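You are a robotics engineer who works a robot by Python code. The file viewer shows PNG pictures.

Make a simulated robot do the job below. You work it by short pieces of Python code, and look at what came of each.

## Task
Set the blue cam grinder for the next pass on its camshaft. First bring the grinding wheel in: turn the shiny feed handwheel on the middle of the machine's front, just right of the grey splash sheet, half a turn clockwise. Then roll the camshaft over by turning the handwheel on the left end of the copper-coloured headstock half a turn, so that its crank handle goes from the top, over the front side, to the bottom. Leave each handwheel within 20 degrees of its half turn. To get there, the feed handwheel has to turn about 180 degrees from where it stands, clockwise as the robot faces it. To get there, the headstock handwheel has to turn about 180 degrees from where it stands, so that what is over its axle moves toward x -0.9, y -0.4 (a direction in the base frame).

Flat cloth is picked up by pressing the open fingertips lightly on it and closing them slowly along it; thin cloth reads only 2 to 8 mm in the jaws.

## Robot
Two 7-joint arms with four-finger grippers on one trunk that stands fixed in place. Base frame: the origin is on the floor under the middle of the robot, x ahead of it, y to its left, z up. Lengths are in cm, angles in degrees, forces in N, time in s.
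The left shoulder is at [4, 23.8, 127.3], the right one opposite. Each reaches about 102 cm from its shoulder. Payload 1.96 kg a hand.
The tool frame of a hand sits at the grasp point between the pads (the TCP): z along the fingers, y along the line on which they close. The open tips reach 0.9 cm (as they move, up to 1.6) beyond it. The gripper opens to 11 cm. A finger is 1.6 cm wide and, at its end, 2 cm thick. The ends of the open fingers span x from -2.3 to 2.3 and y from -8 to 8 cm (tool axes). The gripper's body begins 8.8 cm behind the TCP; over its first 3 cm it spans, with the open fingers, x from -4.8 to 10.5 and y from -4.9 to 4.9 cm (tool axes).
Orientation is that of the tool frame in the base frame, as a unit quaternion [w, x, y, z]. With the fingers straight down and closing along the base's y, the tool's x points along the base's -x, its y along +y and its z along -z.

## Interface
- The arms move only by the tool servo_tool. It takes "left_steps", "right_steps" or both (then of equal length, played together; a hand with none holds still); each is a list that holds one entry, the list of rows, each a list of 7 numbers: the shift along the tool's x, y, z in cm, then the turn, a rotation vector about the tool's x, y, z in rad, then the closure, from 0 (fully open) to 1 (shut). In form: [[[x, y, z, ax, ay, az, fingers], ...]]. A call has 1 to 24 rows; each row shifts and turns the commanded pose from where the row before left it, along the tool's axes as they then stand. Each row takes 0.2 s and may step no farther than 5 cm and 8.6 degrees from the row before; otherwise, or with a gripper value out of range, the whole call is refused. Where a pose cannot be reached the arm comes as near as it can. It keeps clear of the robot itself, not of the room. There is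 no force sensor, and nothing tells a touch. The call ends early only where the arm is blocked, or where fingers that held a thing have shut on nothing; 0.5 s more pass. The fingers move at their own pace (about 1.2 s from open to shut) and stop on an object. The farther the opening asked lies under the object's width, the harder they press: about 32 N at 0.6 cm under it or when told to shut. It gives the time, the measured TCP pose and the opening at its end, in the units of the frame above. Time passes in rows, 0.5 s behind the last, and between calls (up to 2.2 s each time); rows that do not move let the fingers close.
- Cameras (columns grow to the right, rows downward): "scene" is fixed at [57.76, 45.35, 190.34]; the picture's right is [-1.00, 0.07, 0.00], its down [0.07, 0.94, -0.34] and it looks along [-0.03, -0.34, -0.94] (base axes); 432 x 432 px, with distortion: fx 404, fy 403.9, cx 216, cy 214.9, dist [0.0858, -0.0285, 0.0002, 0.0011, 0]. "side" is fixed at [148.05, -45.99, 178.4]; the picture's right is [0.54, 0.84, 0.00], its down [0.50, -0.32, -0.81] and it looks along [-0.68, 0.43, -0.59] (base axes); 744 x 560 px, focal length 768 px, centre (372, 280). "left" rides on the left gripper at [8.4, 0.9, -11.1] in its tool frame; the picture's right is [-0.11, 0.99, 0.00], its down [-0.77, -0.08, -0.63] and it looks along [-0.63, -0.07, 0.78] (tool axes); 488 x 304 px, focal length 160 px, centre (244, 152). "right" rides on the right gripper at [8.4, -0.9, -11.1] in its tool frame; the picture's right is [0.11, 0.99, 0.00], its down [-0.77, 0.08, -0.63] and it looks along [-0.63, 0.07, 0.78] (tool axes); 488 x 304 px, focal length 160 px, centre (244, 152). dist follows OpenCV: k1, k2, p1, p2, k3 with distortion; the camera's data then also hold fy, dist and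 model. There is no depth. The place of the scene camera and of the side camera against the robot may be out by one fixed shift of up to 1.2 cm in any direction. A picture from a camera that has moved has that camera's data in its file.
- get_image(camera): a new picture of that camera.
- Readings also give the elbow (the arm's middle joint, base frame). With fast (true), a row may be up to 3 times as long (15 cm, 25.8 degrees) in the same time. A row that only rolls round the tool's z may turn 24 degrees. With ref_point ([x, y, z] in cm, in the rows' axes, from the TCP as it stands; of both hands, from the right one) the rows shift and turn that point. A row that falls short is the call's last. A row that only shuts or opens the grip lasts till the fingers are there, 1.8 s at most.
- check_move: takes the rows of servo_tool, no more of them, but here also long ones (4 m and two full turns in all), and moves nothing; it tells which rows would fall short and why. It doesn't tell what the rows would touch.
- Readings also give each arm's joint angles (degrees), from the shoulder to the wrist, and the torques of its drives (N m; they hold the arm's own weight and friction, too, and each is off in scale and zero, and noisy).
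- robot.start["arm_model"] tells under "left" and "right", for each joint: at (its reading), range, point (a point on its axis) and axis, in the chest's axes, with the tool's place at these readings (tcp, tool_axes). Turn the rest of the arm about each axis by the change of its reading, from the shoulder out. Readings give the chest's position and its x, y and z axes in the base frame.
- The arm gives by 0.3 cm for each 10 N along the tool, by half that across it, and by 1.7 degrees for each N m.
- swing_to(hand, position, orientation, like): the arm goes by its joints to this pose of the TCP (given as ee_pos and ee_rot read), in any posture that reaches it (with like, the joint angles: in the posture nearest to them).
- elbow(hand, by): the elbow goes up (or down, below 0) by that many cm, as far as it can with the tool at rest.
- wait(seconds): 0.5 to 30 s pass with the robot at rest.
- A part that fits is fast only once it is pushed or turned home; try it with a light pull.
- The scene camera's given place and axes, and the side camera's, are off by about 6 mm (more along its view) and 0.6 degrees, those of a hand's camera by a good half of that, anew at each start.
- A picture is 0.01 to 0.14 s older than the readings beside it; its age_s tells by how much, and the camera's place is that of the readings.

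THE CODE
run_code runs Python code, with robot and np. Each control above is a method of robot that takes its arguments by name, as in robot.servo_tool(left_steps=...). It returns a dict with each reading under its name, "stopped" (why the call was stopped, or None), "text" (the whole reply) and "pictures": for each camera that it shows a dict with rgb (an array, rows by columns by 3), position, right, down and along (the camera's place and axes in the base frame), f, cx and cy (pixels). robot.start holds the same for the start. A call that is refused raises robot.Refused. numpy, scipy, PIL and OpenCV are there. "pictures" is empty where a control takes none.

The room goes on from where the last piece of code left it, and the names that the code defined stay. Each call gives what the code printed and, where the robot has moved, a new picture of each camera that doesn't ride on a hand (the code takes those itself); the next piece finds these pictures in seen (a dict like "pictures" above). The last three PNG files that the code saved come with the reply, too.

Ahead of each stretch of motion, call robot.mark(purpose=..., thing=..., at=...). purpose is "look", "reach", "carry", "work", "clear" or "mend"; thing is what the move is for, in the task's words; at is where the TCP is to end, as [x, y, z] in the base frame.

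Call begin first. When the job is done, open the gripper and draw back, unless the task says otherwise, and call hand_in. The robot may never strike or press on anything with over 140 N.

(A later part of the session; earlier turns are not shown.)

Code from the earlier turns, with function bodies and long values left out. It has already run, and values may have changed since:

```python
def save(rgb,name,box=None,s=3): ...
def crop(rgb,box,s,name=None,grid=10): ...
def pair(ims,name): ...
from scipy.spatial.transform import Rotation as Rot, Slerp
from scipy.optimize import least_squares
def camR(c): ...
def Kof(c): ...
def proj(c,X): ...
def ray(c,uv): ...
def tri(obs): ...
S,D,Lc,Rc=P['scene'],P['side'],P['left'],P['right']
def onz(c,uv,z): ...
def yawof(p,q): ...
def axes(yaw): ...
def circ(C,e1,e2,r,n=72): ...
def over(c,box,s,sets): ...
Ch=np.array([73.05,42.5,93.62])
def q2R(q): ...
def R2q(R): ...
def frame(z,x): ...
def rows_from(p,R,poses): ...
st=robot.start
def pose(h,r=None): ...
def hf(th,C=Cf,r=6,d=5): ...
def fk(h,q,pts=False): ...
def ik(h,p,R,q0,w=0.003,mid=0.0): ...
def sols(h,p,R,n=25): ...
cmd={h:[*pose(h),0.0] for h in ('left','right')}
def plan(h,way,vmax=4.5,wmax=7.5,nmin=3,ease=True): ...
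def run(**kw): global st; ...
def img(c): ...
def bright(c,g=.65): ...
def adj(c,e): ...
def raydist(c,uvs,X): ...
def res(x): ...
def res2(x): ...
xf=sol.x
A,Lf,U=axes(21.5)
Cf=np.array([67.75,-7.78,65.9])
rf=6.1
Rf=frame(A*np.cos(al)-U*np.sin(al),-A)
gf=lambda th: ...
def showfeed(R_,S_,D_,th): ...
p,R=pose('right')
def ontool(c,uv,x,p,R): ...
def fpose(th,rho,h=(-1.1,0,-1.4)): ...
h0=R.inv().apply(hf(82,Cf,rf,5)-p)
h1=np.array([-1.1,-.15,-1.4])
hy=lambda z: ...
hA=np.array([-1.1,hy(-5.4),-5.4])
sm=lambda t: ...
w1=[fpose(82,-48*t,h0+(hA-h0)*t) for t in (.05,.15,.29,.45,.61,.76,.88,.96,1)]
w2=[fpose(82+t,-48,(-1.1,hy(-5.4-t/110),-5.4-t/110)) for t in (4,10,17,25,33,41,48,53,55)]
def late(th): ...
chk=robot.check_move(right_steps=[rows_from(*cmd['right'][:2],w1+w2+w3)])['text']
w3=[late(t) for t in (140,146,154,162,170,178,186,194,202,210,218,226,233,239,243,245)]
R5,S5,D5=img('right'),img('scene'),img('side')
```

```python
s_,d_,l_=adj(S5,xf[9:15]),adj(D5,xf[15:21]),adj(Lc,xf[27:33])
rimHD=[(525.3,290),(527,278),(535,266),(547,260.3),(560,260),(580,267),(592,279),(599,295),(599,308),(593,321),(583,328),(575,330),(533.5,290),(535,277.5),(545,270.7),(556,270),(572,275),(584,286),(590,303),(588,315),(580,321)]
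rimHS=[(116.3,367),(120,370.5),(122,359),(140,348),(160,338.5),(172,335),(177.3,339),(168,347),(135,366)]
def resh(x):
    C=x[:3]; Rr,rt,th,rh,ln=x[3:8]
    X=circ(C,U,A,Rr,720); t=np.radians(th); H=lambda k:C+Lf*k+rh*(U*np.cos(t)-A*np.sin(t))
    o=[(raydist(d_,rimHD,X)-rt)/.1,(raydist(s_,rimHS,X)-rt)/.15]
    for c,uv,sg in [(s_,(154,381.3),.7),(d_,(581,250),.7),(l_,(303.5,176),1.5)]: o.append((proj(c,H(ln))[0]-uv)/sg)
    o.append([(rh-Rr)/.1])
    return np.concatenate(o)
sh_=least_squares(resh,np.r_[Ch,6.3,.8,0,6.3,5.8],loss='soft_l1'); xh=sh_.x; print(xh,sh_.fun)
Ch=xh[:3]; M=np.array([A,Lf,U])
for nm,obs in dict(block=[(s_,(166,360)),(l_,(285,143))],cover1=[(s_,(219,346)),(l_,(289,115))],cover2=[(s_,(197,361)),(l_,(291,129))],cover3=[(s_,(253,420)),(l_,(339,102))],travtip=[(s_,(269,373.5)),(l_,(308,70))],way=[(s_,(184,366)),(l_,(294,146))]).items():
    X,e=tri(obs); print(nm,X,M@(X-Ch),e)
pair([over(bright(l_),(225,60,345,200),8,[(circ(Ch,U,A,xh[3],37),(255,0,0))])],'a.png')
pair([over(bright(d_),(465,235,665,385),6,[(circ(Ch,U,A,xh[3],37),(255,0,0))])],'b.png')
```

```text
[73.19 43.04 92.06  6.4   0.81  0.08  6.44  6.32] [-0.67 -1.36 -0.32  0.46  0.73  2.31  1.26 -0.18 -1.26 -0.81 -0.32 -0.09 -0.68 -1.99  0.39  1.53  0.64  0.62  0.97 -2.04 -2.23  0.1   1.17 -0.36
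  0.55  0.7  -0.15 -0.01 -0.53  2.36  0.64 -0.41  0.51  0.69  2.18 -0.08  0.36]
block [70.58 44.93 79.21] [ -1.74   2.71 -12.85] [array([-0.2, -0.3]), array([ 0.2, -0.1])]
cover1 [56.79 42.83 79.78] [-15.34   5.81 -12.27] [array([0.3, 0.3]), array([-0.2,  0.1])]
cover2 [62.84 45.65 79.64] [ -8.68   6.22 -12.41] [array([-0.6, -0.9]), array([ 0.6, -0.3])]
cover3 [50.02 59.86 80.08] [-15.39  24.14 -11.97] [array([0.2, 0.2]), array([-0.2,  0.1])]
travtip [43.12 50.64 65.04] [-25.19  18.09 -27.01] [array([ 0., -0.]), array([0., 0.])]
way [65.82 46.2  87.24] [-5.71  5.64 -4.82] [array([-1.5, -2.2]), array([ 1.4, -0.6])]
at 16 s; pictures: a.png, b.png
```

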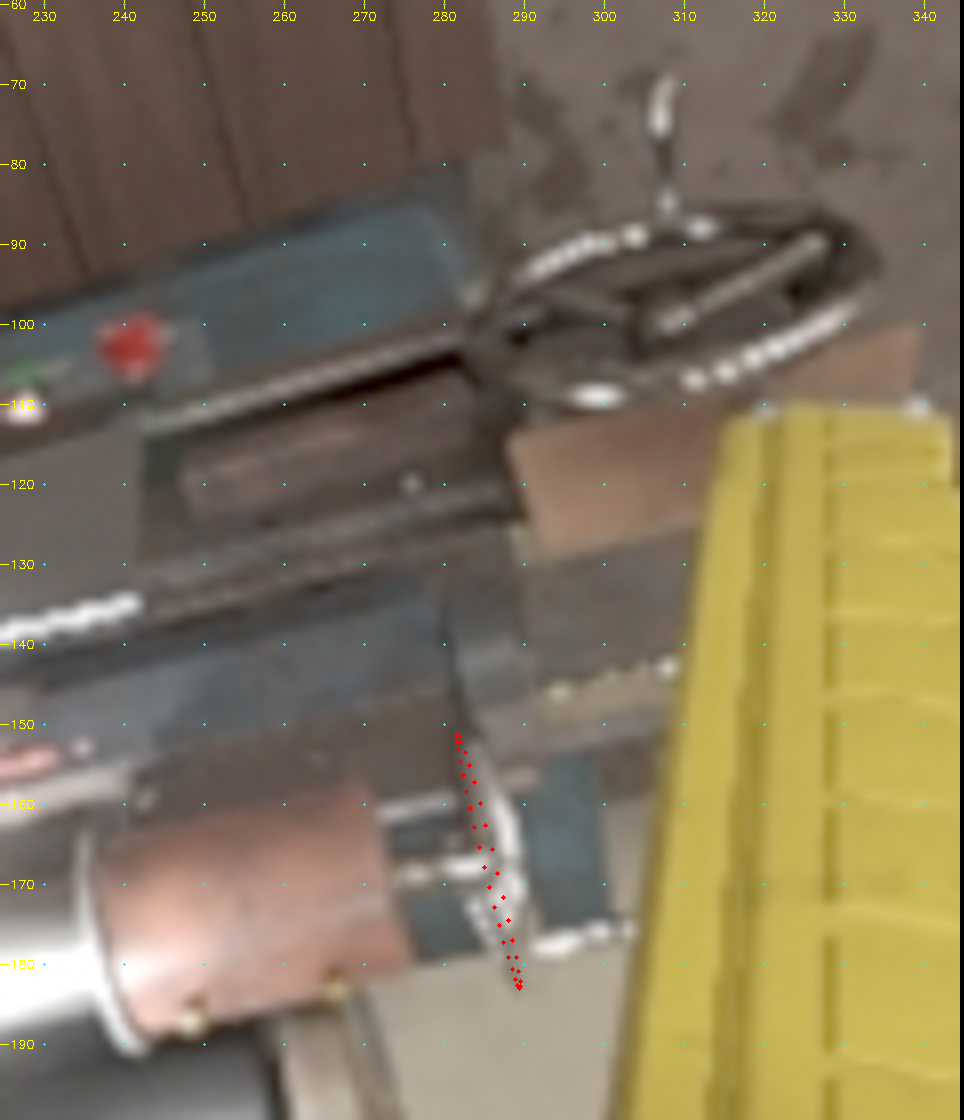

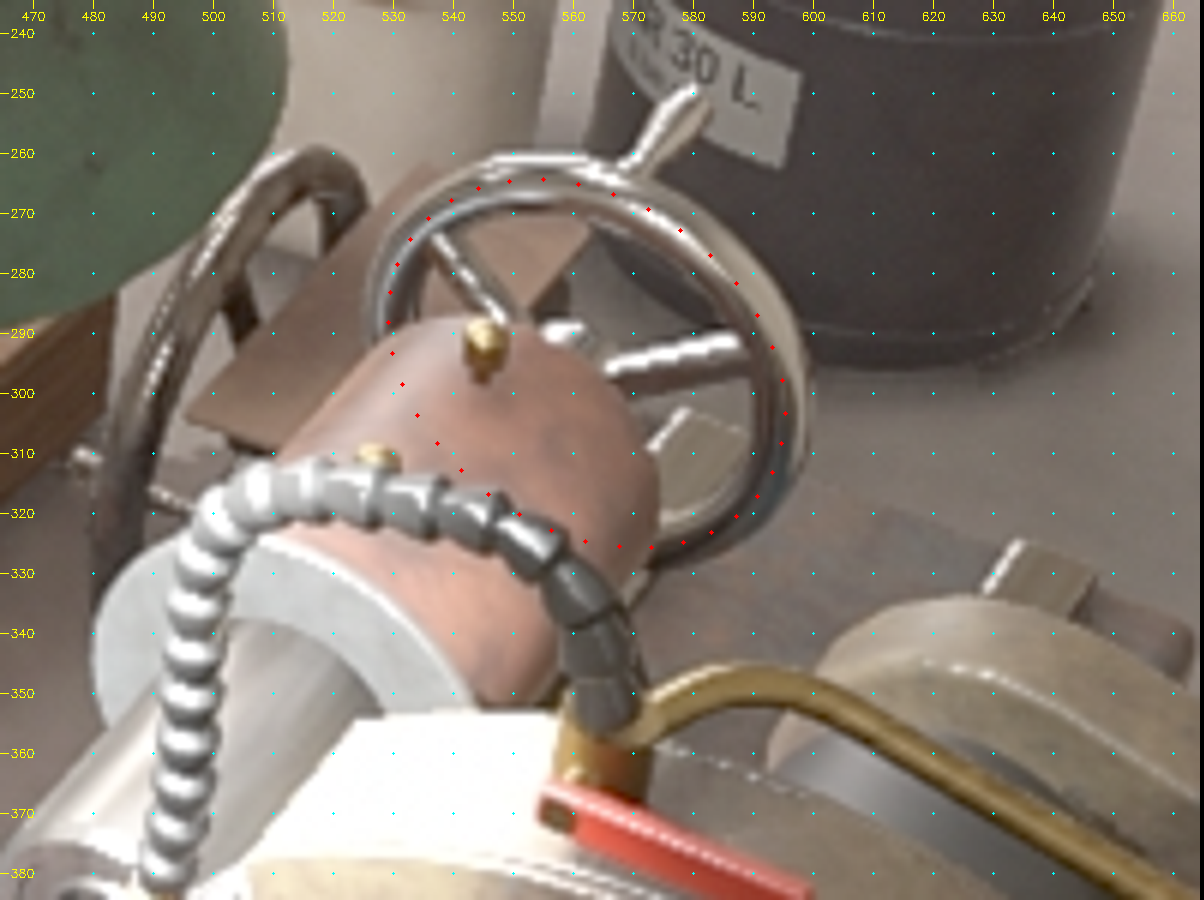

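```python
rh=6.42
def dirh(a): t=np.radians(a); return U*np.cos(t)-A*np.sin(t)
def hh(th,d=4.8): return Ch+Lf*d+rh*dirh(th)
def Rh(rho,alp,sg):
    a=np.radians(alp); return frame(-(Lf*np.cos(a)+dirh(rho)*np.sin(a)),sg*Lf)
for sg in (1,-1):
  for alp in (60,75):
    for rho in (35,45,55,65):
        R_=Rh(rho,alp,sg)
        ps=[(hh(0)-R_.apply([0,0,7]),R_,.5)]+[(hh(t),R_,.5) for t in range(0,181,30)]
        print(sg,alp,rho,robot.check_move(left_steps=[rows_from(*cmd['left'][:2],ps)])['text'])
        if rho==55:
            q=np.array(st['left_joint angles'])
            for i,w in enumerate(plan('left',ps[:1])+ps[1:]):
                q,e=ik('left',w[0],w[1],q)
                if i%3==0: print('   ',q.round(0),round(e,2),fk('left',q,1)[2][3].round(0))
```

```text
1 60 35 left hand would fall short: row 1, 2, 3, 4, 5 (row 1: joint 3, 7 at its end (1 is at the shoulder); short by 19.8 cm and 42.0 degrees; another posture of the arm reaches the last pose)
1 60 45 left hand would fall short: row 1, 2, 5, 6, 7 (row 1: joint 3, 7 at its end (1 is at the shoulder); short by 16.0 cm and 37.0 degrees; another posture of the arm reaches the last pose)
1 60 55 left hand would fall short: row 1, 2, 3, 4, 5, 6, 7, 8 (row 1: joint 3, 5, 7 at its end (1 is at the shoulder); short by 5.6 cm and 13.0 degrees; another posture of the arm reaches the last pose)
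    [ 105.   50.  -68.  130. -115.  139. -138.] 0.0 [ 34.  56. 136.]
    [ 106.   56.  -79.  133. -128.  132. -157.] 0.0 [ 30.  59. 136.]
    [ 108.   64.  -93.  135. -139.  113. -171.] 0.0 [ 25.  62. 134.]
    [ 128.   68. -133.  133. -145.   76. -171.] 0.0 [ 20.  64. 137.]
    [ 127.   71. -146.  123. -161.   47. -171.] 0.56 [ 19.  65. 135.]
    [ 118.   71. -146.  105. -163.   14. -171.] 2.19 [ 19.  65. 133.]
    [ 102.   66. -133.   96. -163.   10. -171.] 3.46 [ 24.  63. 129.]
    [  85.   65. -121.   90. -163.    5. -171.] 6.18 [ 25.  63. 124.]
1 60 65 left hand would fall short: row 1, 2, 3, 4, 5, 6, 7, 8 (row 1: joint 5, 7 at its end (1 is at the shoulder); short by 14.0 cm and 37.0 degrees; another posture of the arm reaches the last pose)
1 75 35 left hand would fall short: row 1, 2, 3, 4, 5 (row 1: joint 3, 7 at its end (1 is at the shoulder); short by 18.1 cm and 37.0 degrees; another posture of the arm reaches the last pose)
1 75 45 left hand would fall short: row 1, 2, 4, 5, 6, 7, 8 (row 1: joint 3, 7 at its end (1 is at the shoulder); short by 12.2 cm and 27.0 degrees; another posture of the arm reaches the last pose)
1 75 55 left hand would fall short: row 1, 2, 3, 4, 5, 6, 7, 8 (row 1: joint 5, 7 at its end (1 is at the shoulder); short by 7.3 cm and 16.0 degrees; another posture of the arm reaches the last pose)
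    [ 105.   50.  -69.  130. -115.  140. -138.] 0.0 [ 34.  55. 136.]
    [ 108.   54.  -82.  132. -129.  134. -159.] 0.0 [ 31.  58. 136.]
    [ 112.   60. -100.  133. -140.  115. -171.] 0.0 [ 28.  60. 136.]
    [ 125.   61. -132.  131. -149.   85. -171.] 0.0 [ 25.  61. 139.]
    [ 124.   62. -146.  121. -163.   59. -171.] 1.0 [ 24.  62. 138.]
    [ 118.   62. -146.  107. -163.   35. -171.] 4.65 [ 25.  62. 135.]
    [ 111.   58. -145.  103. -163.   34. -171.] 5.9 [ 28.  61. 134.]
    [  93.   56. -133.   90. -163.   27. -171.] 7.09 [ 31.  59. 126.]
1 75 65 left hand would fall short: row 1, 2, 3, 4, 5, 6, 7, 8 (row 1: joint 3, 5 at its end (1 is at the shoulder); short by 13.4 cm and 33.0 degrees; another posture of the arm reaches the last pose)
-1 60 35 every row is in reach
-1 60 45 every row is in reach
-1 60 55 every row is in reach
    [ 103.   50.  -66.  130. -114.  139. -135.] 0.0 [ 33.  56. 135.]
    [  90.   62.  -60.  129. -119.  124. -126.] 0.0 [ 27.  62. 129.]
    [  73.   72.  -54.  126. -119.   98. -113.] 0.0 [ 20.  65. 124.]
    [  57.   78.  -52.  121. -118.   68.  -95.] 0.0 [ 15.  67. 123.]
    [  45.   78.  -50.  112. -125.   43.  -71.] 0.0 [ 14.  67. 121.]
    [  35.   74.  -45.  105. -137.   32.  -51.] 0.0 [ 14.  66. 117.]
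    [  29.   67.  -42.  103. -149.   32.  -46.] 0.0 [ 16.  64. 111.]
    [  28.   60.  -47.   90. -147.   22.  -49.] 0.0 [ 17.  61. 107.]
-1 60 65 every row is in reach
-1 75 35 every row is in reach
-1 75 45 every row is in reach
-1 75 55 left hand would fall short: row 1, 2, 3, 4, 5, 6, 7, 8 (row 1: joint 5 at its end (1 is at the shoulder); short by 0.8 cm and 2.0 degrees; another posture of the arm reaches the last pose)
    [ 103.   50.  -66.  130. -115.  139. -134.] 0.0 [ 34.  56. 136.]
    [  93.   60.  -62.  131. -122.  127. -125.] 0.0 [ 29.  61. 130.]
    [  78.   68.  -57.  130. -128.  109. -110.] 0.0 [ 23.  64. 125.]
    [  64.   74.  -53.  127. -135.   87.  -90.] 0.0 [ 18.  66. 122.]
    [  51.   74.  -51.  122. -148.   69.  -66.] 0.0 [ 17.  66. 120.]
    [  40.   70.  -46.  114. -163.   61.  -45.] 0.27 [ 17.  64. 115.]
    [  36.   62.  -42.  105. -163.   56.  -48.] 1.49 [ 19.  62. 111.]
    [  14.   47.  -14.  101. -163.   54.  -70.] 2.78 [14. 55. 98.]
-1 75 65 left hand would fall short: row 1, 2, 3, 4, 5, 6, 7, 8 (row 1: joint 5 at its end (1 is at the shoulder); short by 5.6 cm and 14.0 degrees; another posture of the arm reaches the last pose)
at 16 s; pictures: scene, side
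```

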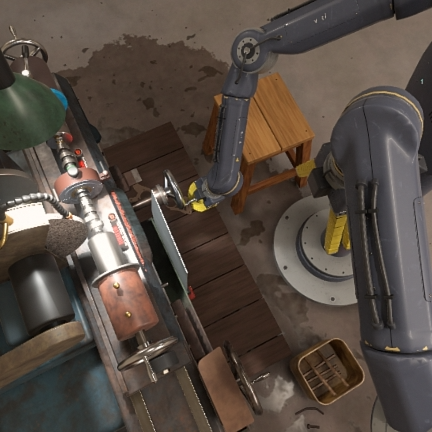

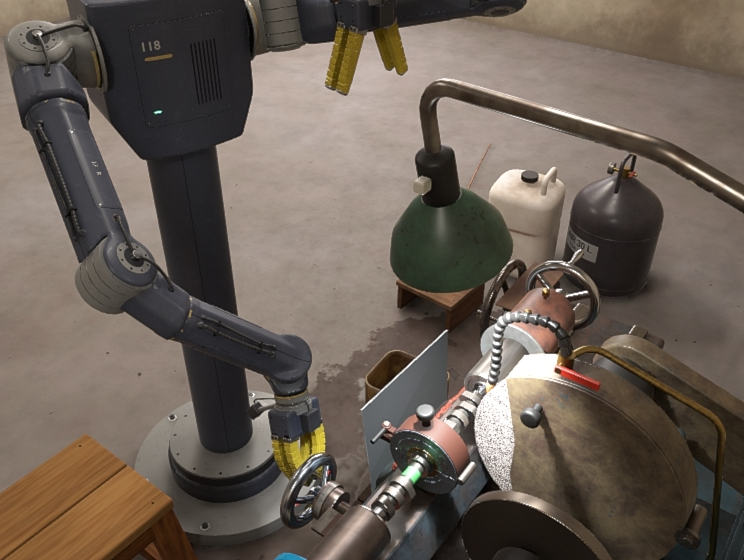

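```python
p,R,_=cmd['right']
pb=p-A*17+U*14-Lf*2
ps=[(p,R,.68)]+plan('right',[(p+R.apply([.6,0,-4]),R,.5),(pb,Rf,0.)],vmax=3.6)
Rl=Rh(54,62,-1)
hV=np.array([1.1,0,-1.6])
gl=lambda th,h=hV: hh(th)-Rl.apply(h)
pl_=plan('left',[(gl(0)-Rl.apply([0,0,8]),Rl,.55)],wmax=8)
c1=robot.check_move(right_steps=[rows_from(p,R,ps)])['text']
c2=robot.check_move(left_steps=[rows_from(*cmd['left'][:2],[pl_[-1]]+[(gl(t),Rl,1) for t in (0,20,40,60,80)]+[(gl(t,(1.1,0,1)),Rl,1) for t in range(80,191,22)])])['text']
print(c1,c2,len(ps),len(pl_))
if 'every row' in c1 and 'every row' in c2:
    robot.mark(purpose='clear',thing='feed handwheel',at=pb.tolist())
    if run(right=ps):
        robot.mark(purpose='reach',thing='headstock handwheel crank handle',at=gl(0).tolist())
        run(left=pl_)
    R6,L6,S6,D6=img('right'),img('left'),img('scene'),img('side')
    sf=[(circ(Cf,U,Lf,6.05,37),(255,0,0)),(np.array([hf(240.5,Cf,rf,d) for d in (0,1.2,5,6.8)]),(0,255,0))]
    pair([over(bright(adj(R6,xf[21:27])),(170,90,290,200),7,sf),over(adj(S6,xf[9:15]),(135,150,235,235),7,sf)],'c.png')
    def showhead(L_,S_,D_,th):
        sh=[(circ(Ch,U,A,6.4,37),(255,0,0)),(np.array([hh(th,d) for d in (0,.8,4.8,6.3)]),(0,255,0))]
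        pair([over(bright(adj(L_,xf[27:33])),(120,30,370,240),5,sh)],'a.png')
        pair([over(adj(S_,xf[9:15]),(105,315,225,432),6.5,sh),over(adj(D_,xf[15:21]),(490,190,630,340),5.5,sh)],'b.png')
    showhead(L6,S6,D6,0)
```

```text
right hand would fall short: row 8, 9 (row 8: joint 5 at its end (1 is at the shoulder); short by 2.0 cm and 2.0 degrees; another posture of the arm reaches the last pose) every row is in reach 10 15
at 16 s; pictures: scene, side
```

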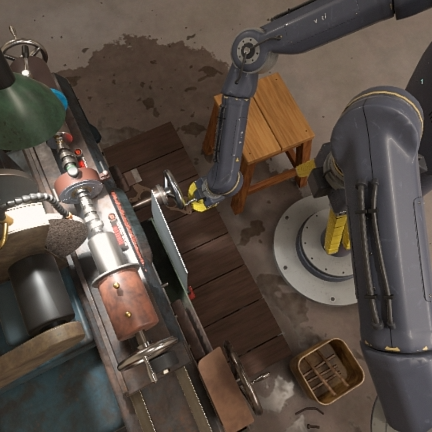

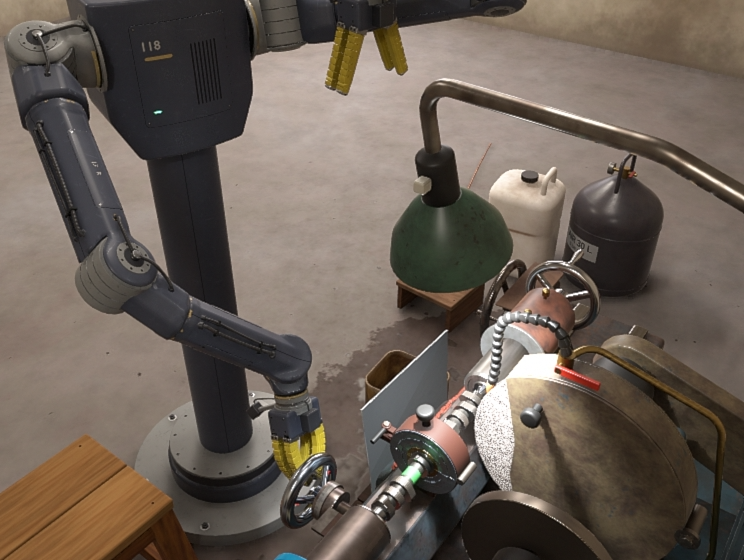

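```python
def showhead(L_,S_,D_,th):
    sh=[(circ(Ch,U,A,6.4,37),(255,0,0)),(np.array([hh(th,d) for d in (0,.8,4.8,6.3)]),(0,255,0))]
    pair([over(bright(adj(L_,xf[27:33])),(120,30,370,240),5,sh)],'a.png')
    pair([over(adj(S_,xf[9:15]),(105,315,225,432),6.5,sh),over(adj(D_,xf[15:21]),(490,190,630,340),5.5,sh)],'b.png')
pb=p-A*16+U*14-Lf*3; Rb=frame(A*np.cos(np.radians(82))-U*np.sin(np.radians(82)),-A)
ps=[(p,R,.68)]+plan('right',[(p+R.apply([.6,0,-4]),R,.5),(pb,Rb,0.)],vmax=3.6)
c1=robot.check_move(right_steps=[rows_from(p,R,ps)])['text']; print(c1)
if 'every row' in c1:
    robot.mark(purpose='clear',thing='feed handwheel',at=pb.tolist())
    if run(right=ps):
        robot.mark(purpose='reach',thing='headstock handwheel crank handle',at=gl(0).tolist())
        run(left=pl_)
    R6,L6,S6,D6=img('right'),img('left'),img('scene'),img('side')
    sf=[(circ(Cf,U,Lf,6.05,37),(255,0,0)),(np.array([hf(240.5,Cf,rf,d) for d in (0,1.2,5,6.8)]),(0,255,0))]
    pair([over(bright(adj(R6,xf[21:27])),(170,90,290,200),7,sf),over(adj(S6,xf[9:15]),(135,150,235,235),7,sf)],'c.png')
    showhead(L6,S6,D6,0)
```

```text
every row is in reach
right t 19.4 pos [ 46.79 -13.76  75.66] err [-0.07 -0.21  0.02] rot err [ 0.06 -0.15 -0.48] gap 10.95 
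  q [76.8, 30.7, -122.0, 111.9, -146.0, 67.9, -122.8] tau [25.3, -0.48, 7.94, 2.69, 0.11, -0.39, -0.11] stopped None
left t 23.2 pos [ 66.03  49.7  101.57] err [-0.08  0.02  0.07] rot err [-0.28 -0.02 -0.1 ] gap 4.98 
  q [35.7, 73.2, -44.4, 104.0, -137.2, 34.9, -52.6] tau [16.53, 21.06, 12.98, 1.79, -0.1, -0.94, 0.09] stopped None
at 23 s; pictures: scene, side, c.png, a.png, b.png
```

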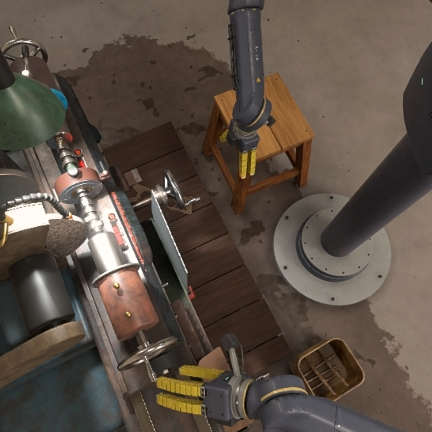

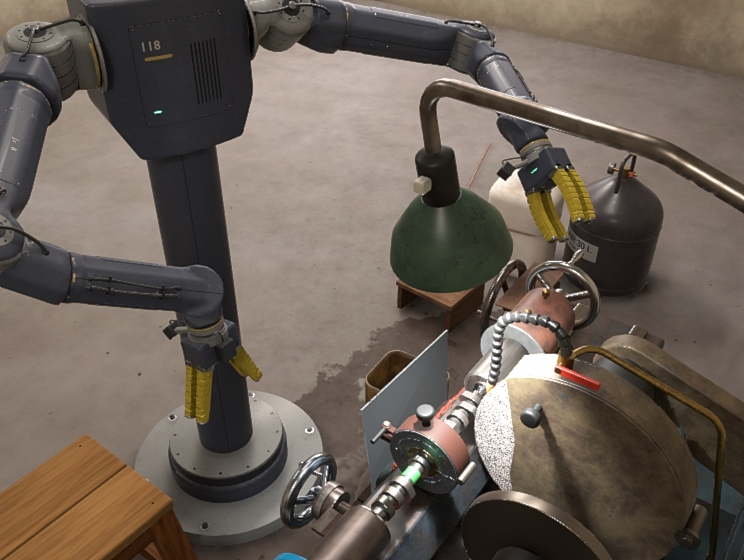

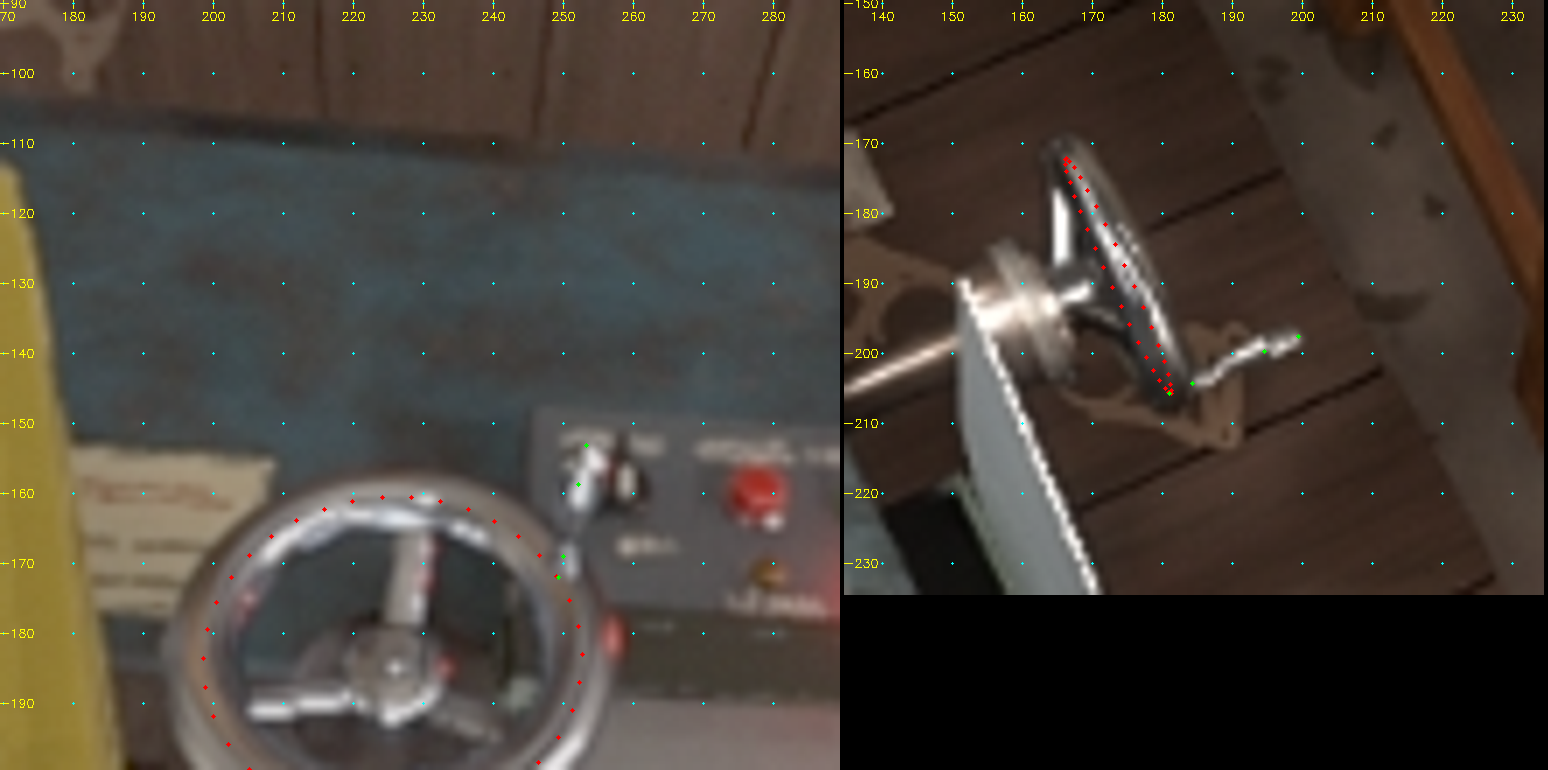

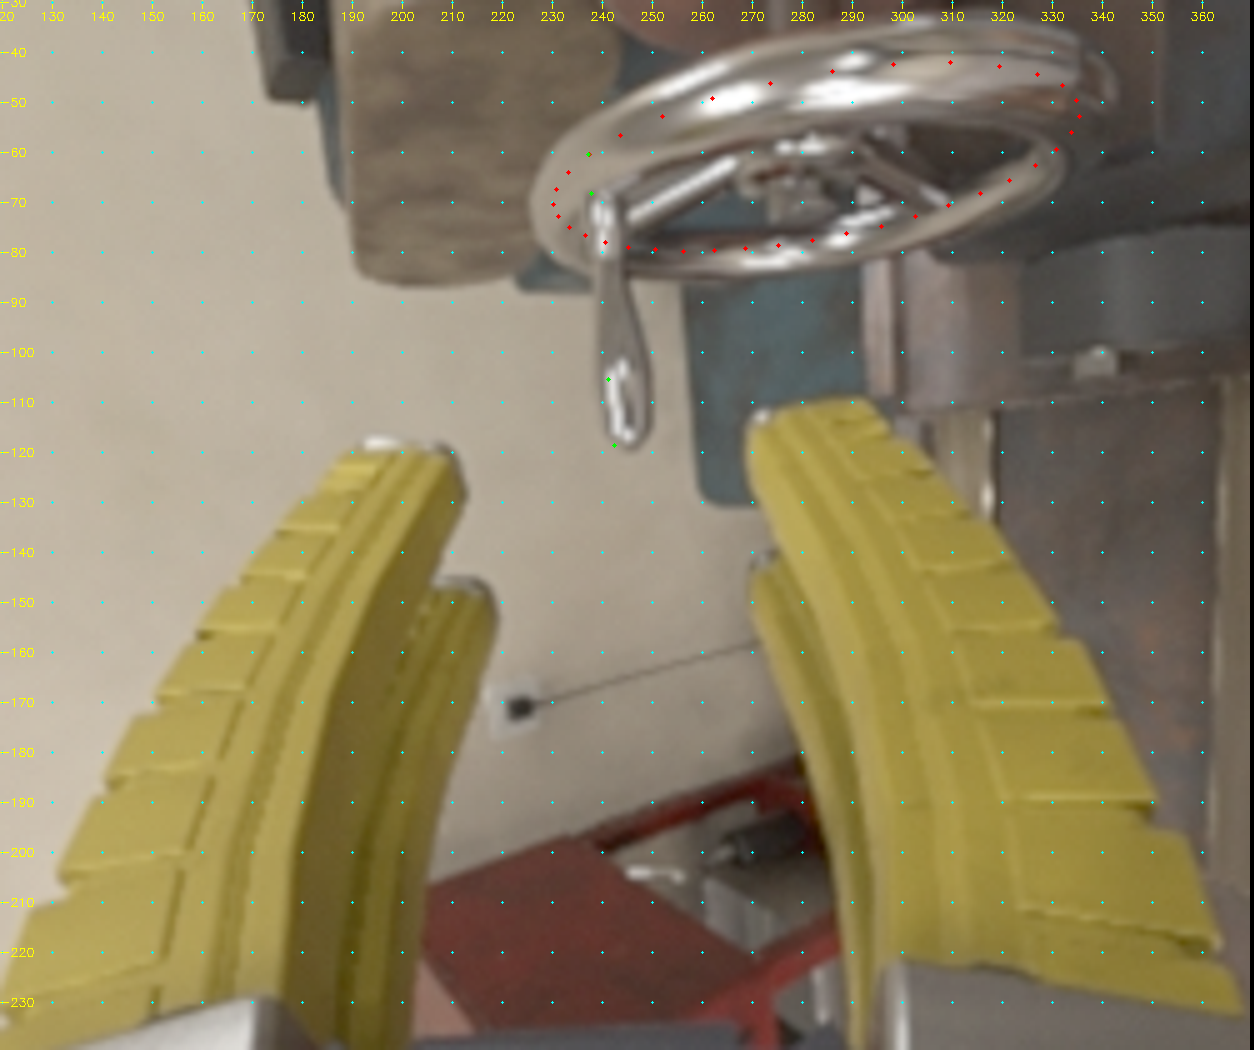

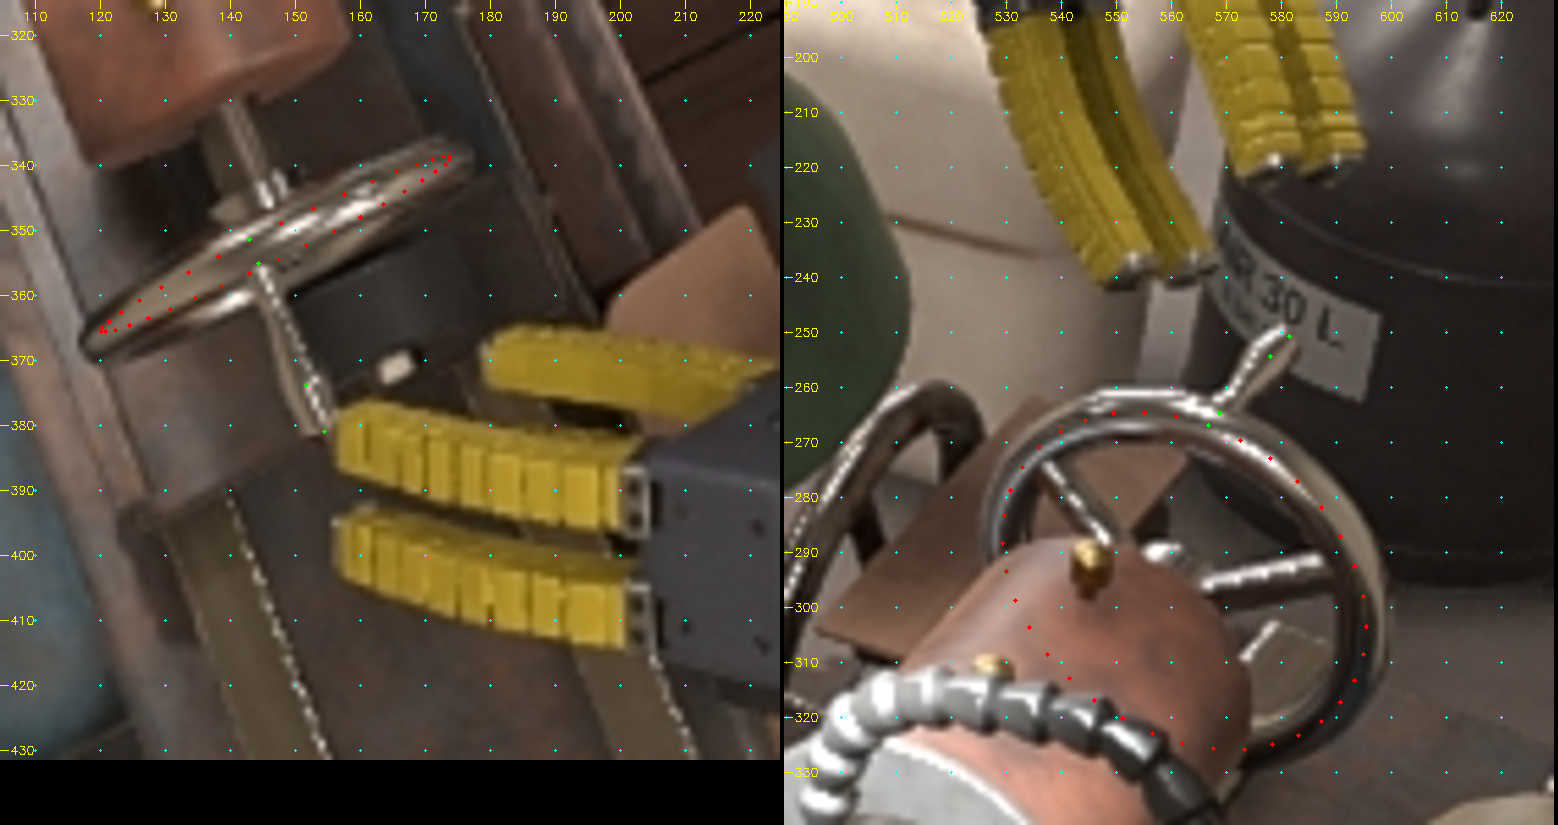

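```python
rimHL=[(225.5,70),(228,61),(238,52),(255,44),(275,37.5),(300,33.5),(320,34),(335,38),(342.5,48),(339,60),(327,69.5),(310,77),(290,82.5),(268,85.5),(248,85.5),(232,82),(255,61.5),(275,56),(300,53),(318,54),(262,74.5)]
pL6,RL6=pose('left')
def resh2(x):
    C=x[:3]; Rr,rt,th,rh,ln=x[3:8]
    s,d,l=adj(S6,xf[9:15]+np.r_[x[8:11],0,0,0]),adj(D6,xf[15:21]+np.r_[x[11:14],0,0,0]),adj(L6,x[14:20])
    X=circ(C,U,A,Rr,720); t=np.radians(th); H=lambda k:C+Lf*k+rh*(U*np.cos(t)-A*np.sin(t))
    o=[(raydist(d,rimHD,X)-rt)/.12,(raydist(s,rimHS,X)-rt)/.15,(raydist(l,rimHL,X)-rt)/.12]
    for c,uv,sg in [(s,(154,381.3),.7),(d,(581,250),.7),(l,(245.7,118),1)]: o.append((proj(c,H(ln))[0]-uv)/sg)
    o.append((proj(l,H(rt))[0]-(240,68))/1.5)
    T=lambda *v:pL6+RL6.apply(v)
    E=[T(1.5,-2.5,.5),T(1.5,2.5,.5),T(-1.5,-2.5,.5),T(-1.5,2.5,.5)]
    o.append((proj(l,E).mean(0)-np.mean([(213,128),(269,121),(219,155),(270,150)],0))/np.array([.7,2.5]))
    E=[T(-1.5,-3.45,1.2),T(-1.5,3.45,1.2),T(1.5,3.45,1.2),T(1.5,-3.45,1.2)]
    o.append((proj(d,E).mean(0)-np.mean([(551.5,239.5),(563,239),(577,220.5),(589.5,220.5)],0))/1.5)
    o+=[[(rh-Rr)/.1],x[8:14]/.35,(x[14:20]-xf[27:33])/.22]
    return np.concatenate(o)
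s2=least_squares(resh2,np.r_[xh,np.zeros(6),xf[27:33]],loss='soft_l1'); print(s2.x,'\n',s2.fun)
l6=adj(L6,s2.x[14:20]); s6=adj(S6,xf[9:15]+np.r_[s2.x[8:11],0,0,0])
for nm,obs in dict(nut=[(s6,(165.5,371)),(l6,(339,101))],wayback=[(s6,(139,390)),(l6,(318,112))]).items():
    X,e=tri(obs); print(nm,X,M@(X-s2.x[:3]),e)
crop(bright(L6)['rgb'],(0,0,488,304),3,'a.png',grid=20);
```

```text
[73.22 43.21 91.94  6.41  0.81  0.98  6.4   6.31  0.07  0.12  0.03  0.12  0.05 -0.01  0.03  0.33 -0.34  0.01 -0.14  0.  ] 
 [-0.46 -1.02 -0.15  0.5   0.72  2.02  1.14 -0.08 -1.   -0.63 -0.22 -0.03 -0.52 -1.63  0.35  1.31  0.59  0.58  0.9  -1.6  -1.75 -0.48  0.78 -0.2
  0.79  1.    0.28  0.54 -0.62  2.19 -0.35  0.08 -0.13 -0.48 -0.24 -0.13 -0.23 -0.08 -0.36 -0.39 -0.36  0.25  0.83  0.79  0.55  0.96 -0.87 -0.86
 -0.57 -0.09  0.63  0.75 -0.3  -0.31  0.81 -1.41  0.56 -0.11  0.55  0.02  0.85 -0.04 -1.1  -0.11  0.2   0.35  0.09  0.36  0.14 -0.02 -0.31  1.12
 -0.84 -0.5   0.   -0.11]
nut [70.9  47.47 77.73] [ -0.61   4.81 -14.21] [array([-0.3, -0.9]), array([-0.1,  1.3])]
wayback [78.93 51.9  69.76] [  8.49   5.99 -22.18] [array([0., 0.]), array([ 0. , -0.1])]
at 23 s; pictures: a.png
```

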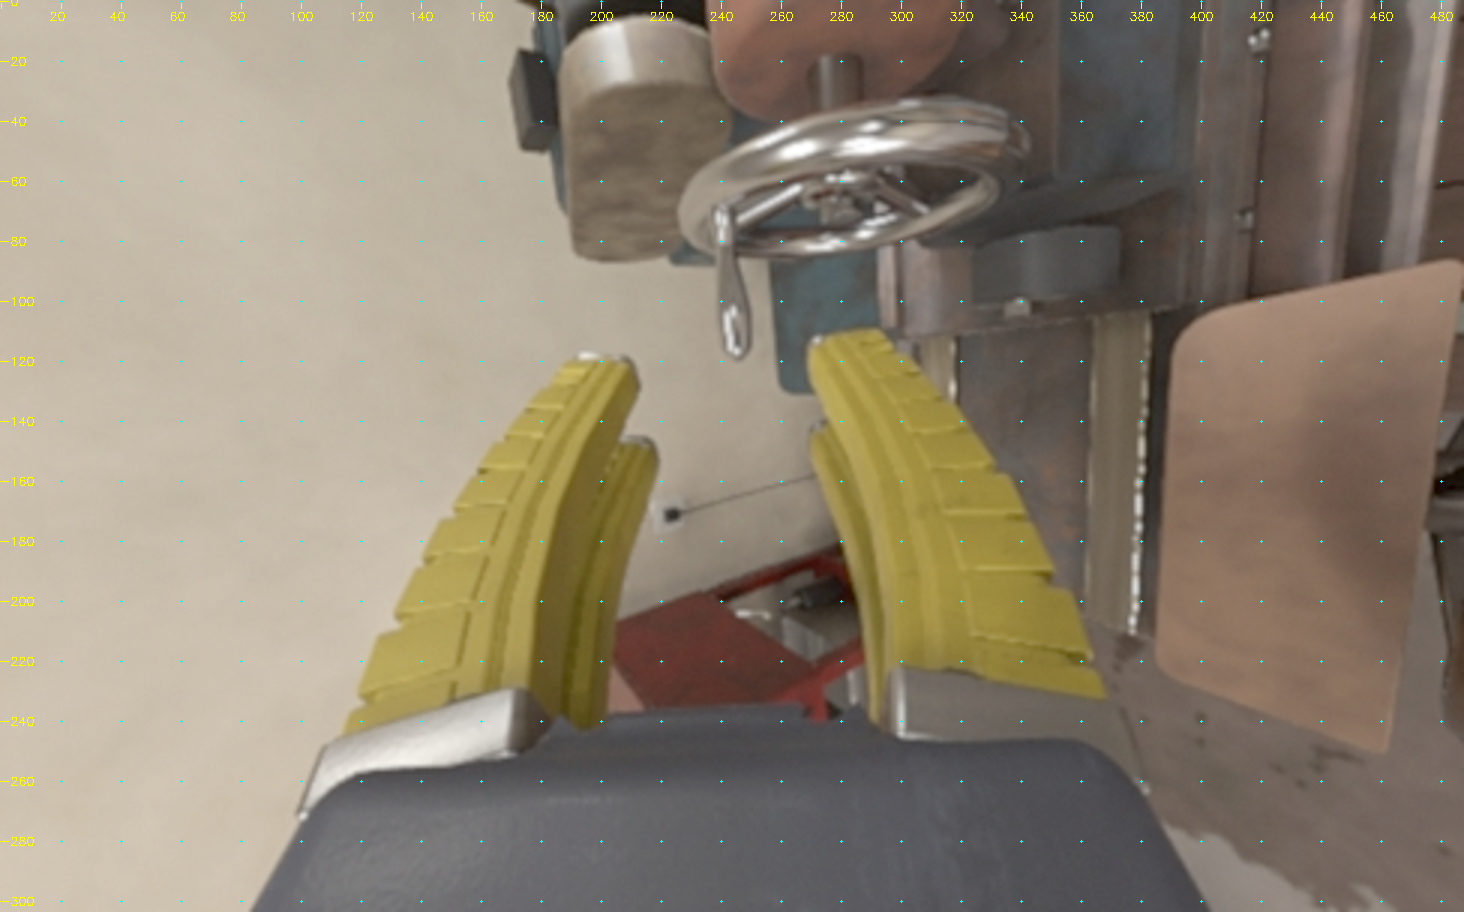

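```python
Ch=s2.x[:3].copy(); rh=6.4; xf[27:33]=s2.x[14:20]
hV=np.array([1.1,0,-1.9])
robot.mark(purpose='reach',thing='headstock handwheel crank handle',at=gl(.5,hV).tolist())
ok=run(left=plan('left',[(gl(.5,hV),Rl,.68)],vmax=2.2)+[(gl(.5,hV),Rl,1.)])
L7=img('left'); th_now=0
if ok and np.linalg.norm(pose('left')[0]-cmd['left'][0])<.4 and st['left_finger_gap']<.6:
    robot.mark(purpose='work',thing='headstock handwheel',at=gl(180,(1.1,0,1)).tolist())
    run(left=[(gl(t,hV),Rl,1.) for t in (4,10,18,27,36,45,54,63,71,78,83,85)]); th_now=82
L8,S8,D8=img('left'),img('scene'),img('side'); showhead(L8,S8,D8,th_now)
crop(bright(L7)['rgb'],(120,30,370,240),4,'c.png',grid=20);
```

```text
left t 25.8 pos [73.02 48.42 97.08] err [-0.01  0.04  0.03] rot err [ 0.26  0.01 -0.09] gap 0.02 
  q [41.6, 62.0, -48.1, 90.6, -135.3, 34.9, -61.8] tau [21.29, 18.31, 12.61, 3.07, 0.01, -0.95, 0.08] stopped None
left t 28.6 pos [67.67 46.19 92.03] err [0.52 0.13 0.82] rot err [-0.11  0.2   0.24] gap 0.71 
  q [28.6, 62.9, -42.2, 98.4, -149.4, 32.8, -48.5] tau [4.57, 19.0, 2.59, 3.02, 0.73, 1.58, -0.18] stopped None
at 29 s; pictures: scene, side, a.png, b.png, c.png
```

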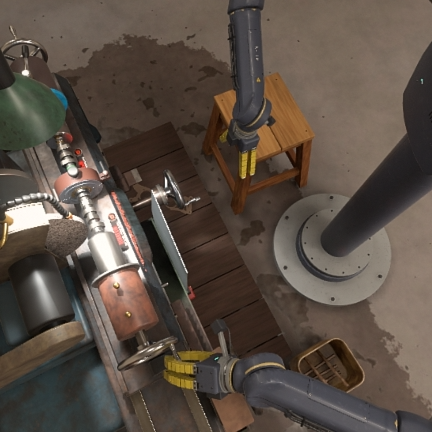

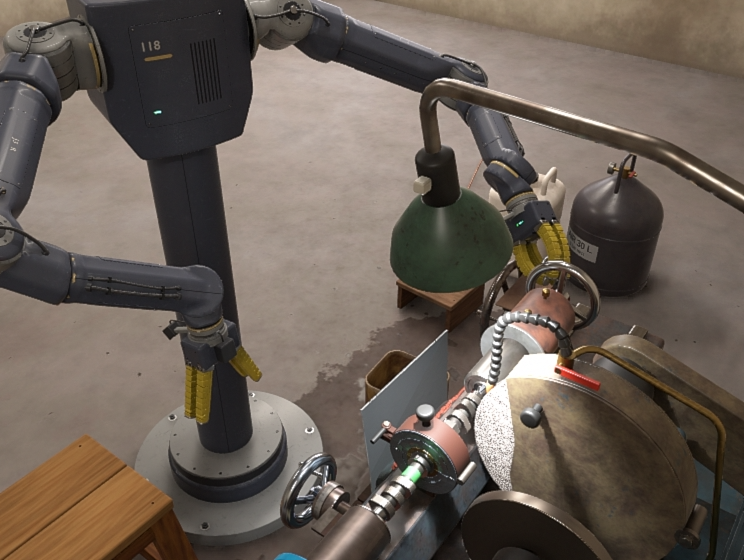

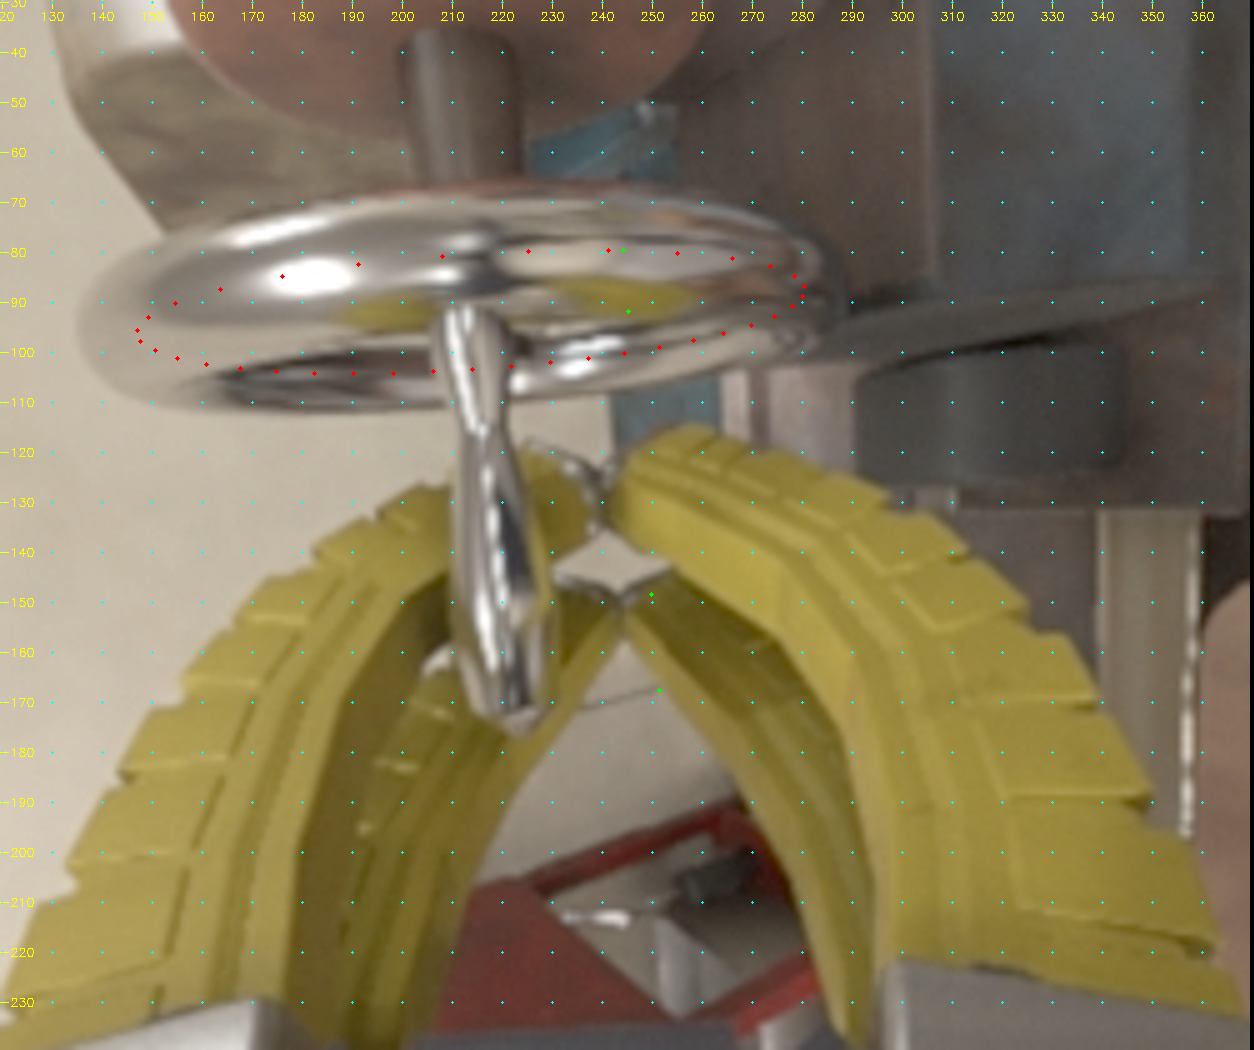

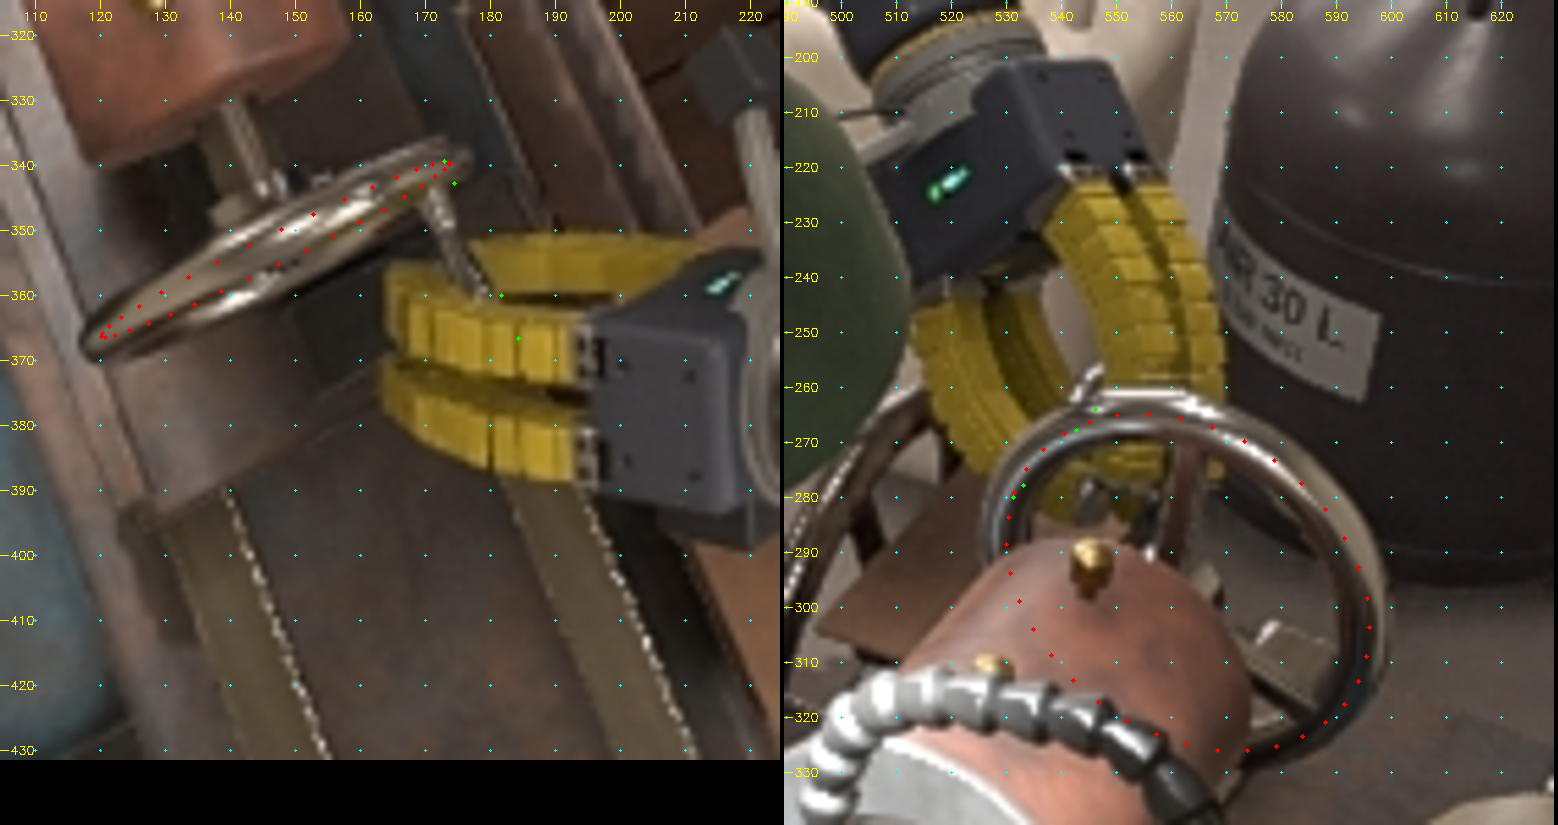

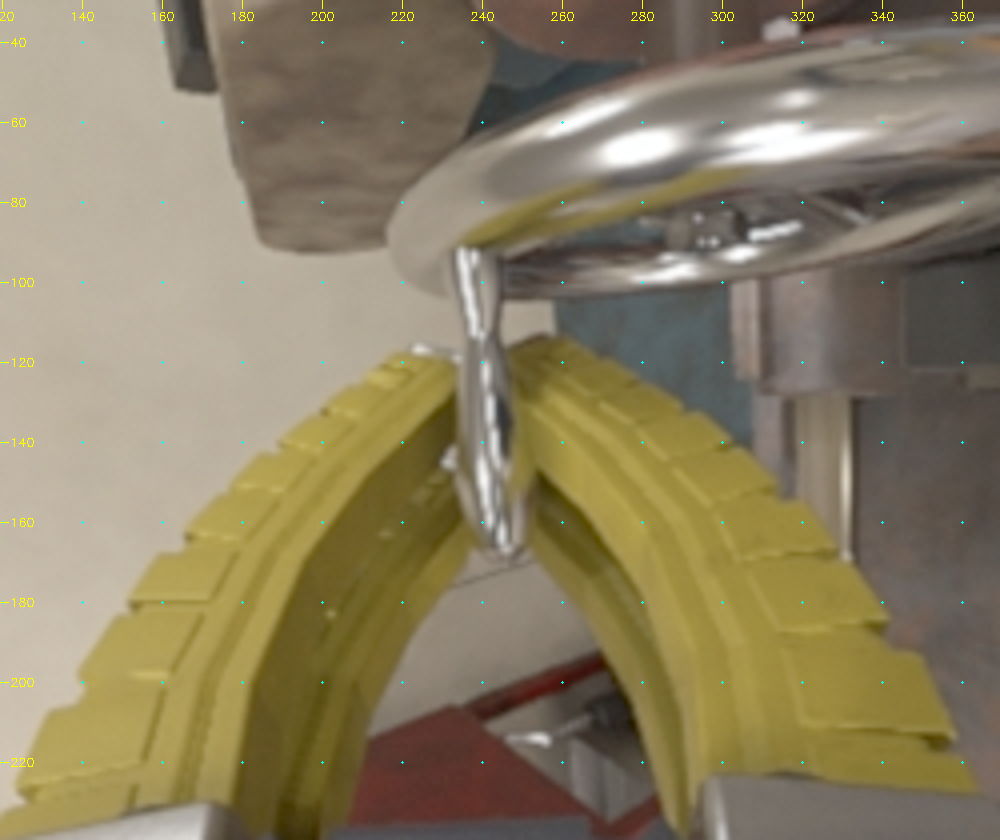

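```python
def gravB(h,q):
    p,T,Ps,Ax=fk(h,q,1); cols=[]
    for X,n in (((Ps[1]+Ps[3])/2,3),(Ps[3],3),((Ps[3]+Ps[5])/2,4),(Ps[5],5),(p-T[:,2]*12,7)):
        cols.append([Ax[i]@np.cross((X-Ps[i])/100,[0,0,9.81]) if i<n else 0 for i in range(7)])
    return np.array(cols).T
data=[([104.2,48.8,-66.5,129.6,-113.5,140.0,-135.4],[20.72,-1.67,8.61,-4.98,0.15,0.07,0.06]),([35.7,73.2,-44.4,104.0,-137.2,34.9,-52.6],[16.53,21.06,12.98,1.79,-0.1,-0.94,0.09]),([41.6,62.0,-48.1,90.6,-135.3,34.9,-61.8],[21.29,18.31,12.61,3.07,0.01,-0.95,0.08])]
from scipy.optimize import nnls
B=np.vstack([gravB('left',q) for q,t in data]); tt=np.concatenate([t for q,t in data]); ms=nnls(B,tt)[0]; print(ms,(B@ms-tt).reshape(3,7))
def force(h,q,tau,X):
    p,T,Ps,Ax=fk(h,q,1); J=np.array([np.cross(Ax[i],(X-Ps[i])/100) for i in range(7)])
    r=np.array(tau)-gravB(h,q)@ms; w=1/np.array([1.2,1.2,.7,.7,.2,.2,.2])
    F=np.linalg.lstsq(J*w[:,None],r*w,rcond=None)[0]; return F,r-J@F
l8=adj(L8,xf[27:33]); p8,R8=pose('left')
for th in (54,58,62,66): print(th,proj(l8,[hh(th,.8),hh(th,6.3)]).ravel(),R8.inv().apply(hh(th)-p8))
F,e=force('left',st['left_joint angles'],st['left_joint torques'],hh(60)); print(F,e,'tang',F@dirh(150),'rad',F@dirh(60),'ax',F@Lf)
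F,e=force('right',[50.2,-6.0,-135.2,27.5,-160.4,67.6,-137.5],[25.27,-9.42,0.74,-2.8,-0.41,-0.55,-0.07],hf(133,Cf)); print('feed',F,e)
pair([crop(D6['rgb'],(370,320,560,530),4,grid=20),crop(D8['rgb'],(370,320,560,530),4,grid=20)],'a.png')
pair([crop(S6['rgb'],(40,160,190,350),5,grid=20),crop(S8['rgb'],(40,160,190,350),5,grid=20)],'b.png')
crop(bright(L8)['rgb'],(0,0,488,304),3,'c.png',grid=20);
```

```text
[0.   4.09 0.   2.03 0.86] [[ 1.06 -1.38 -0.15  0.62 -0.15 -0.07 -0.06]
 [ 0.7  -0.71 -0.72  0.85 -0.08  0.3  -0.09]
 [ 0.42 -1.   -0.66  0.58 -0.13  0.29 -0.08]]
54 [199.52  94.53 210.25 173.74] [ 1.44 -2.31 -2.7 ]
58 [206.22  93.89 216.36 173.23] [ 1.43 -1.86 -2.68]
62 [213.01  93.32 222.51 172.58] [ 1.41 -1.42 -2.64]
66 [219.79  92.84 228.65 171.81] [ 1.37 -0.98 -2.57]
[-14.45  -0.36 -12.1 ] [-1.78  0.08  0.12 -0.35 -0.02 -0.21  0.03] tang 17.271787310757794 rad 5.708311391739271 ax 4.959634716426016
feed [ 2.6   3.   -4.88] [-1.06 -2.29 -2.59 -1.21  0.02  0.    0.03]
at 29 s; pictures: a.png, b.png, c.png
```

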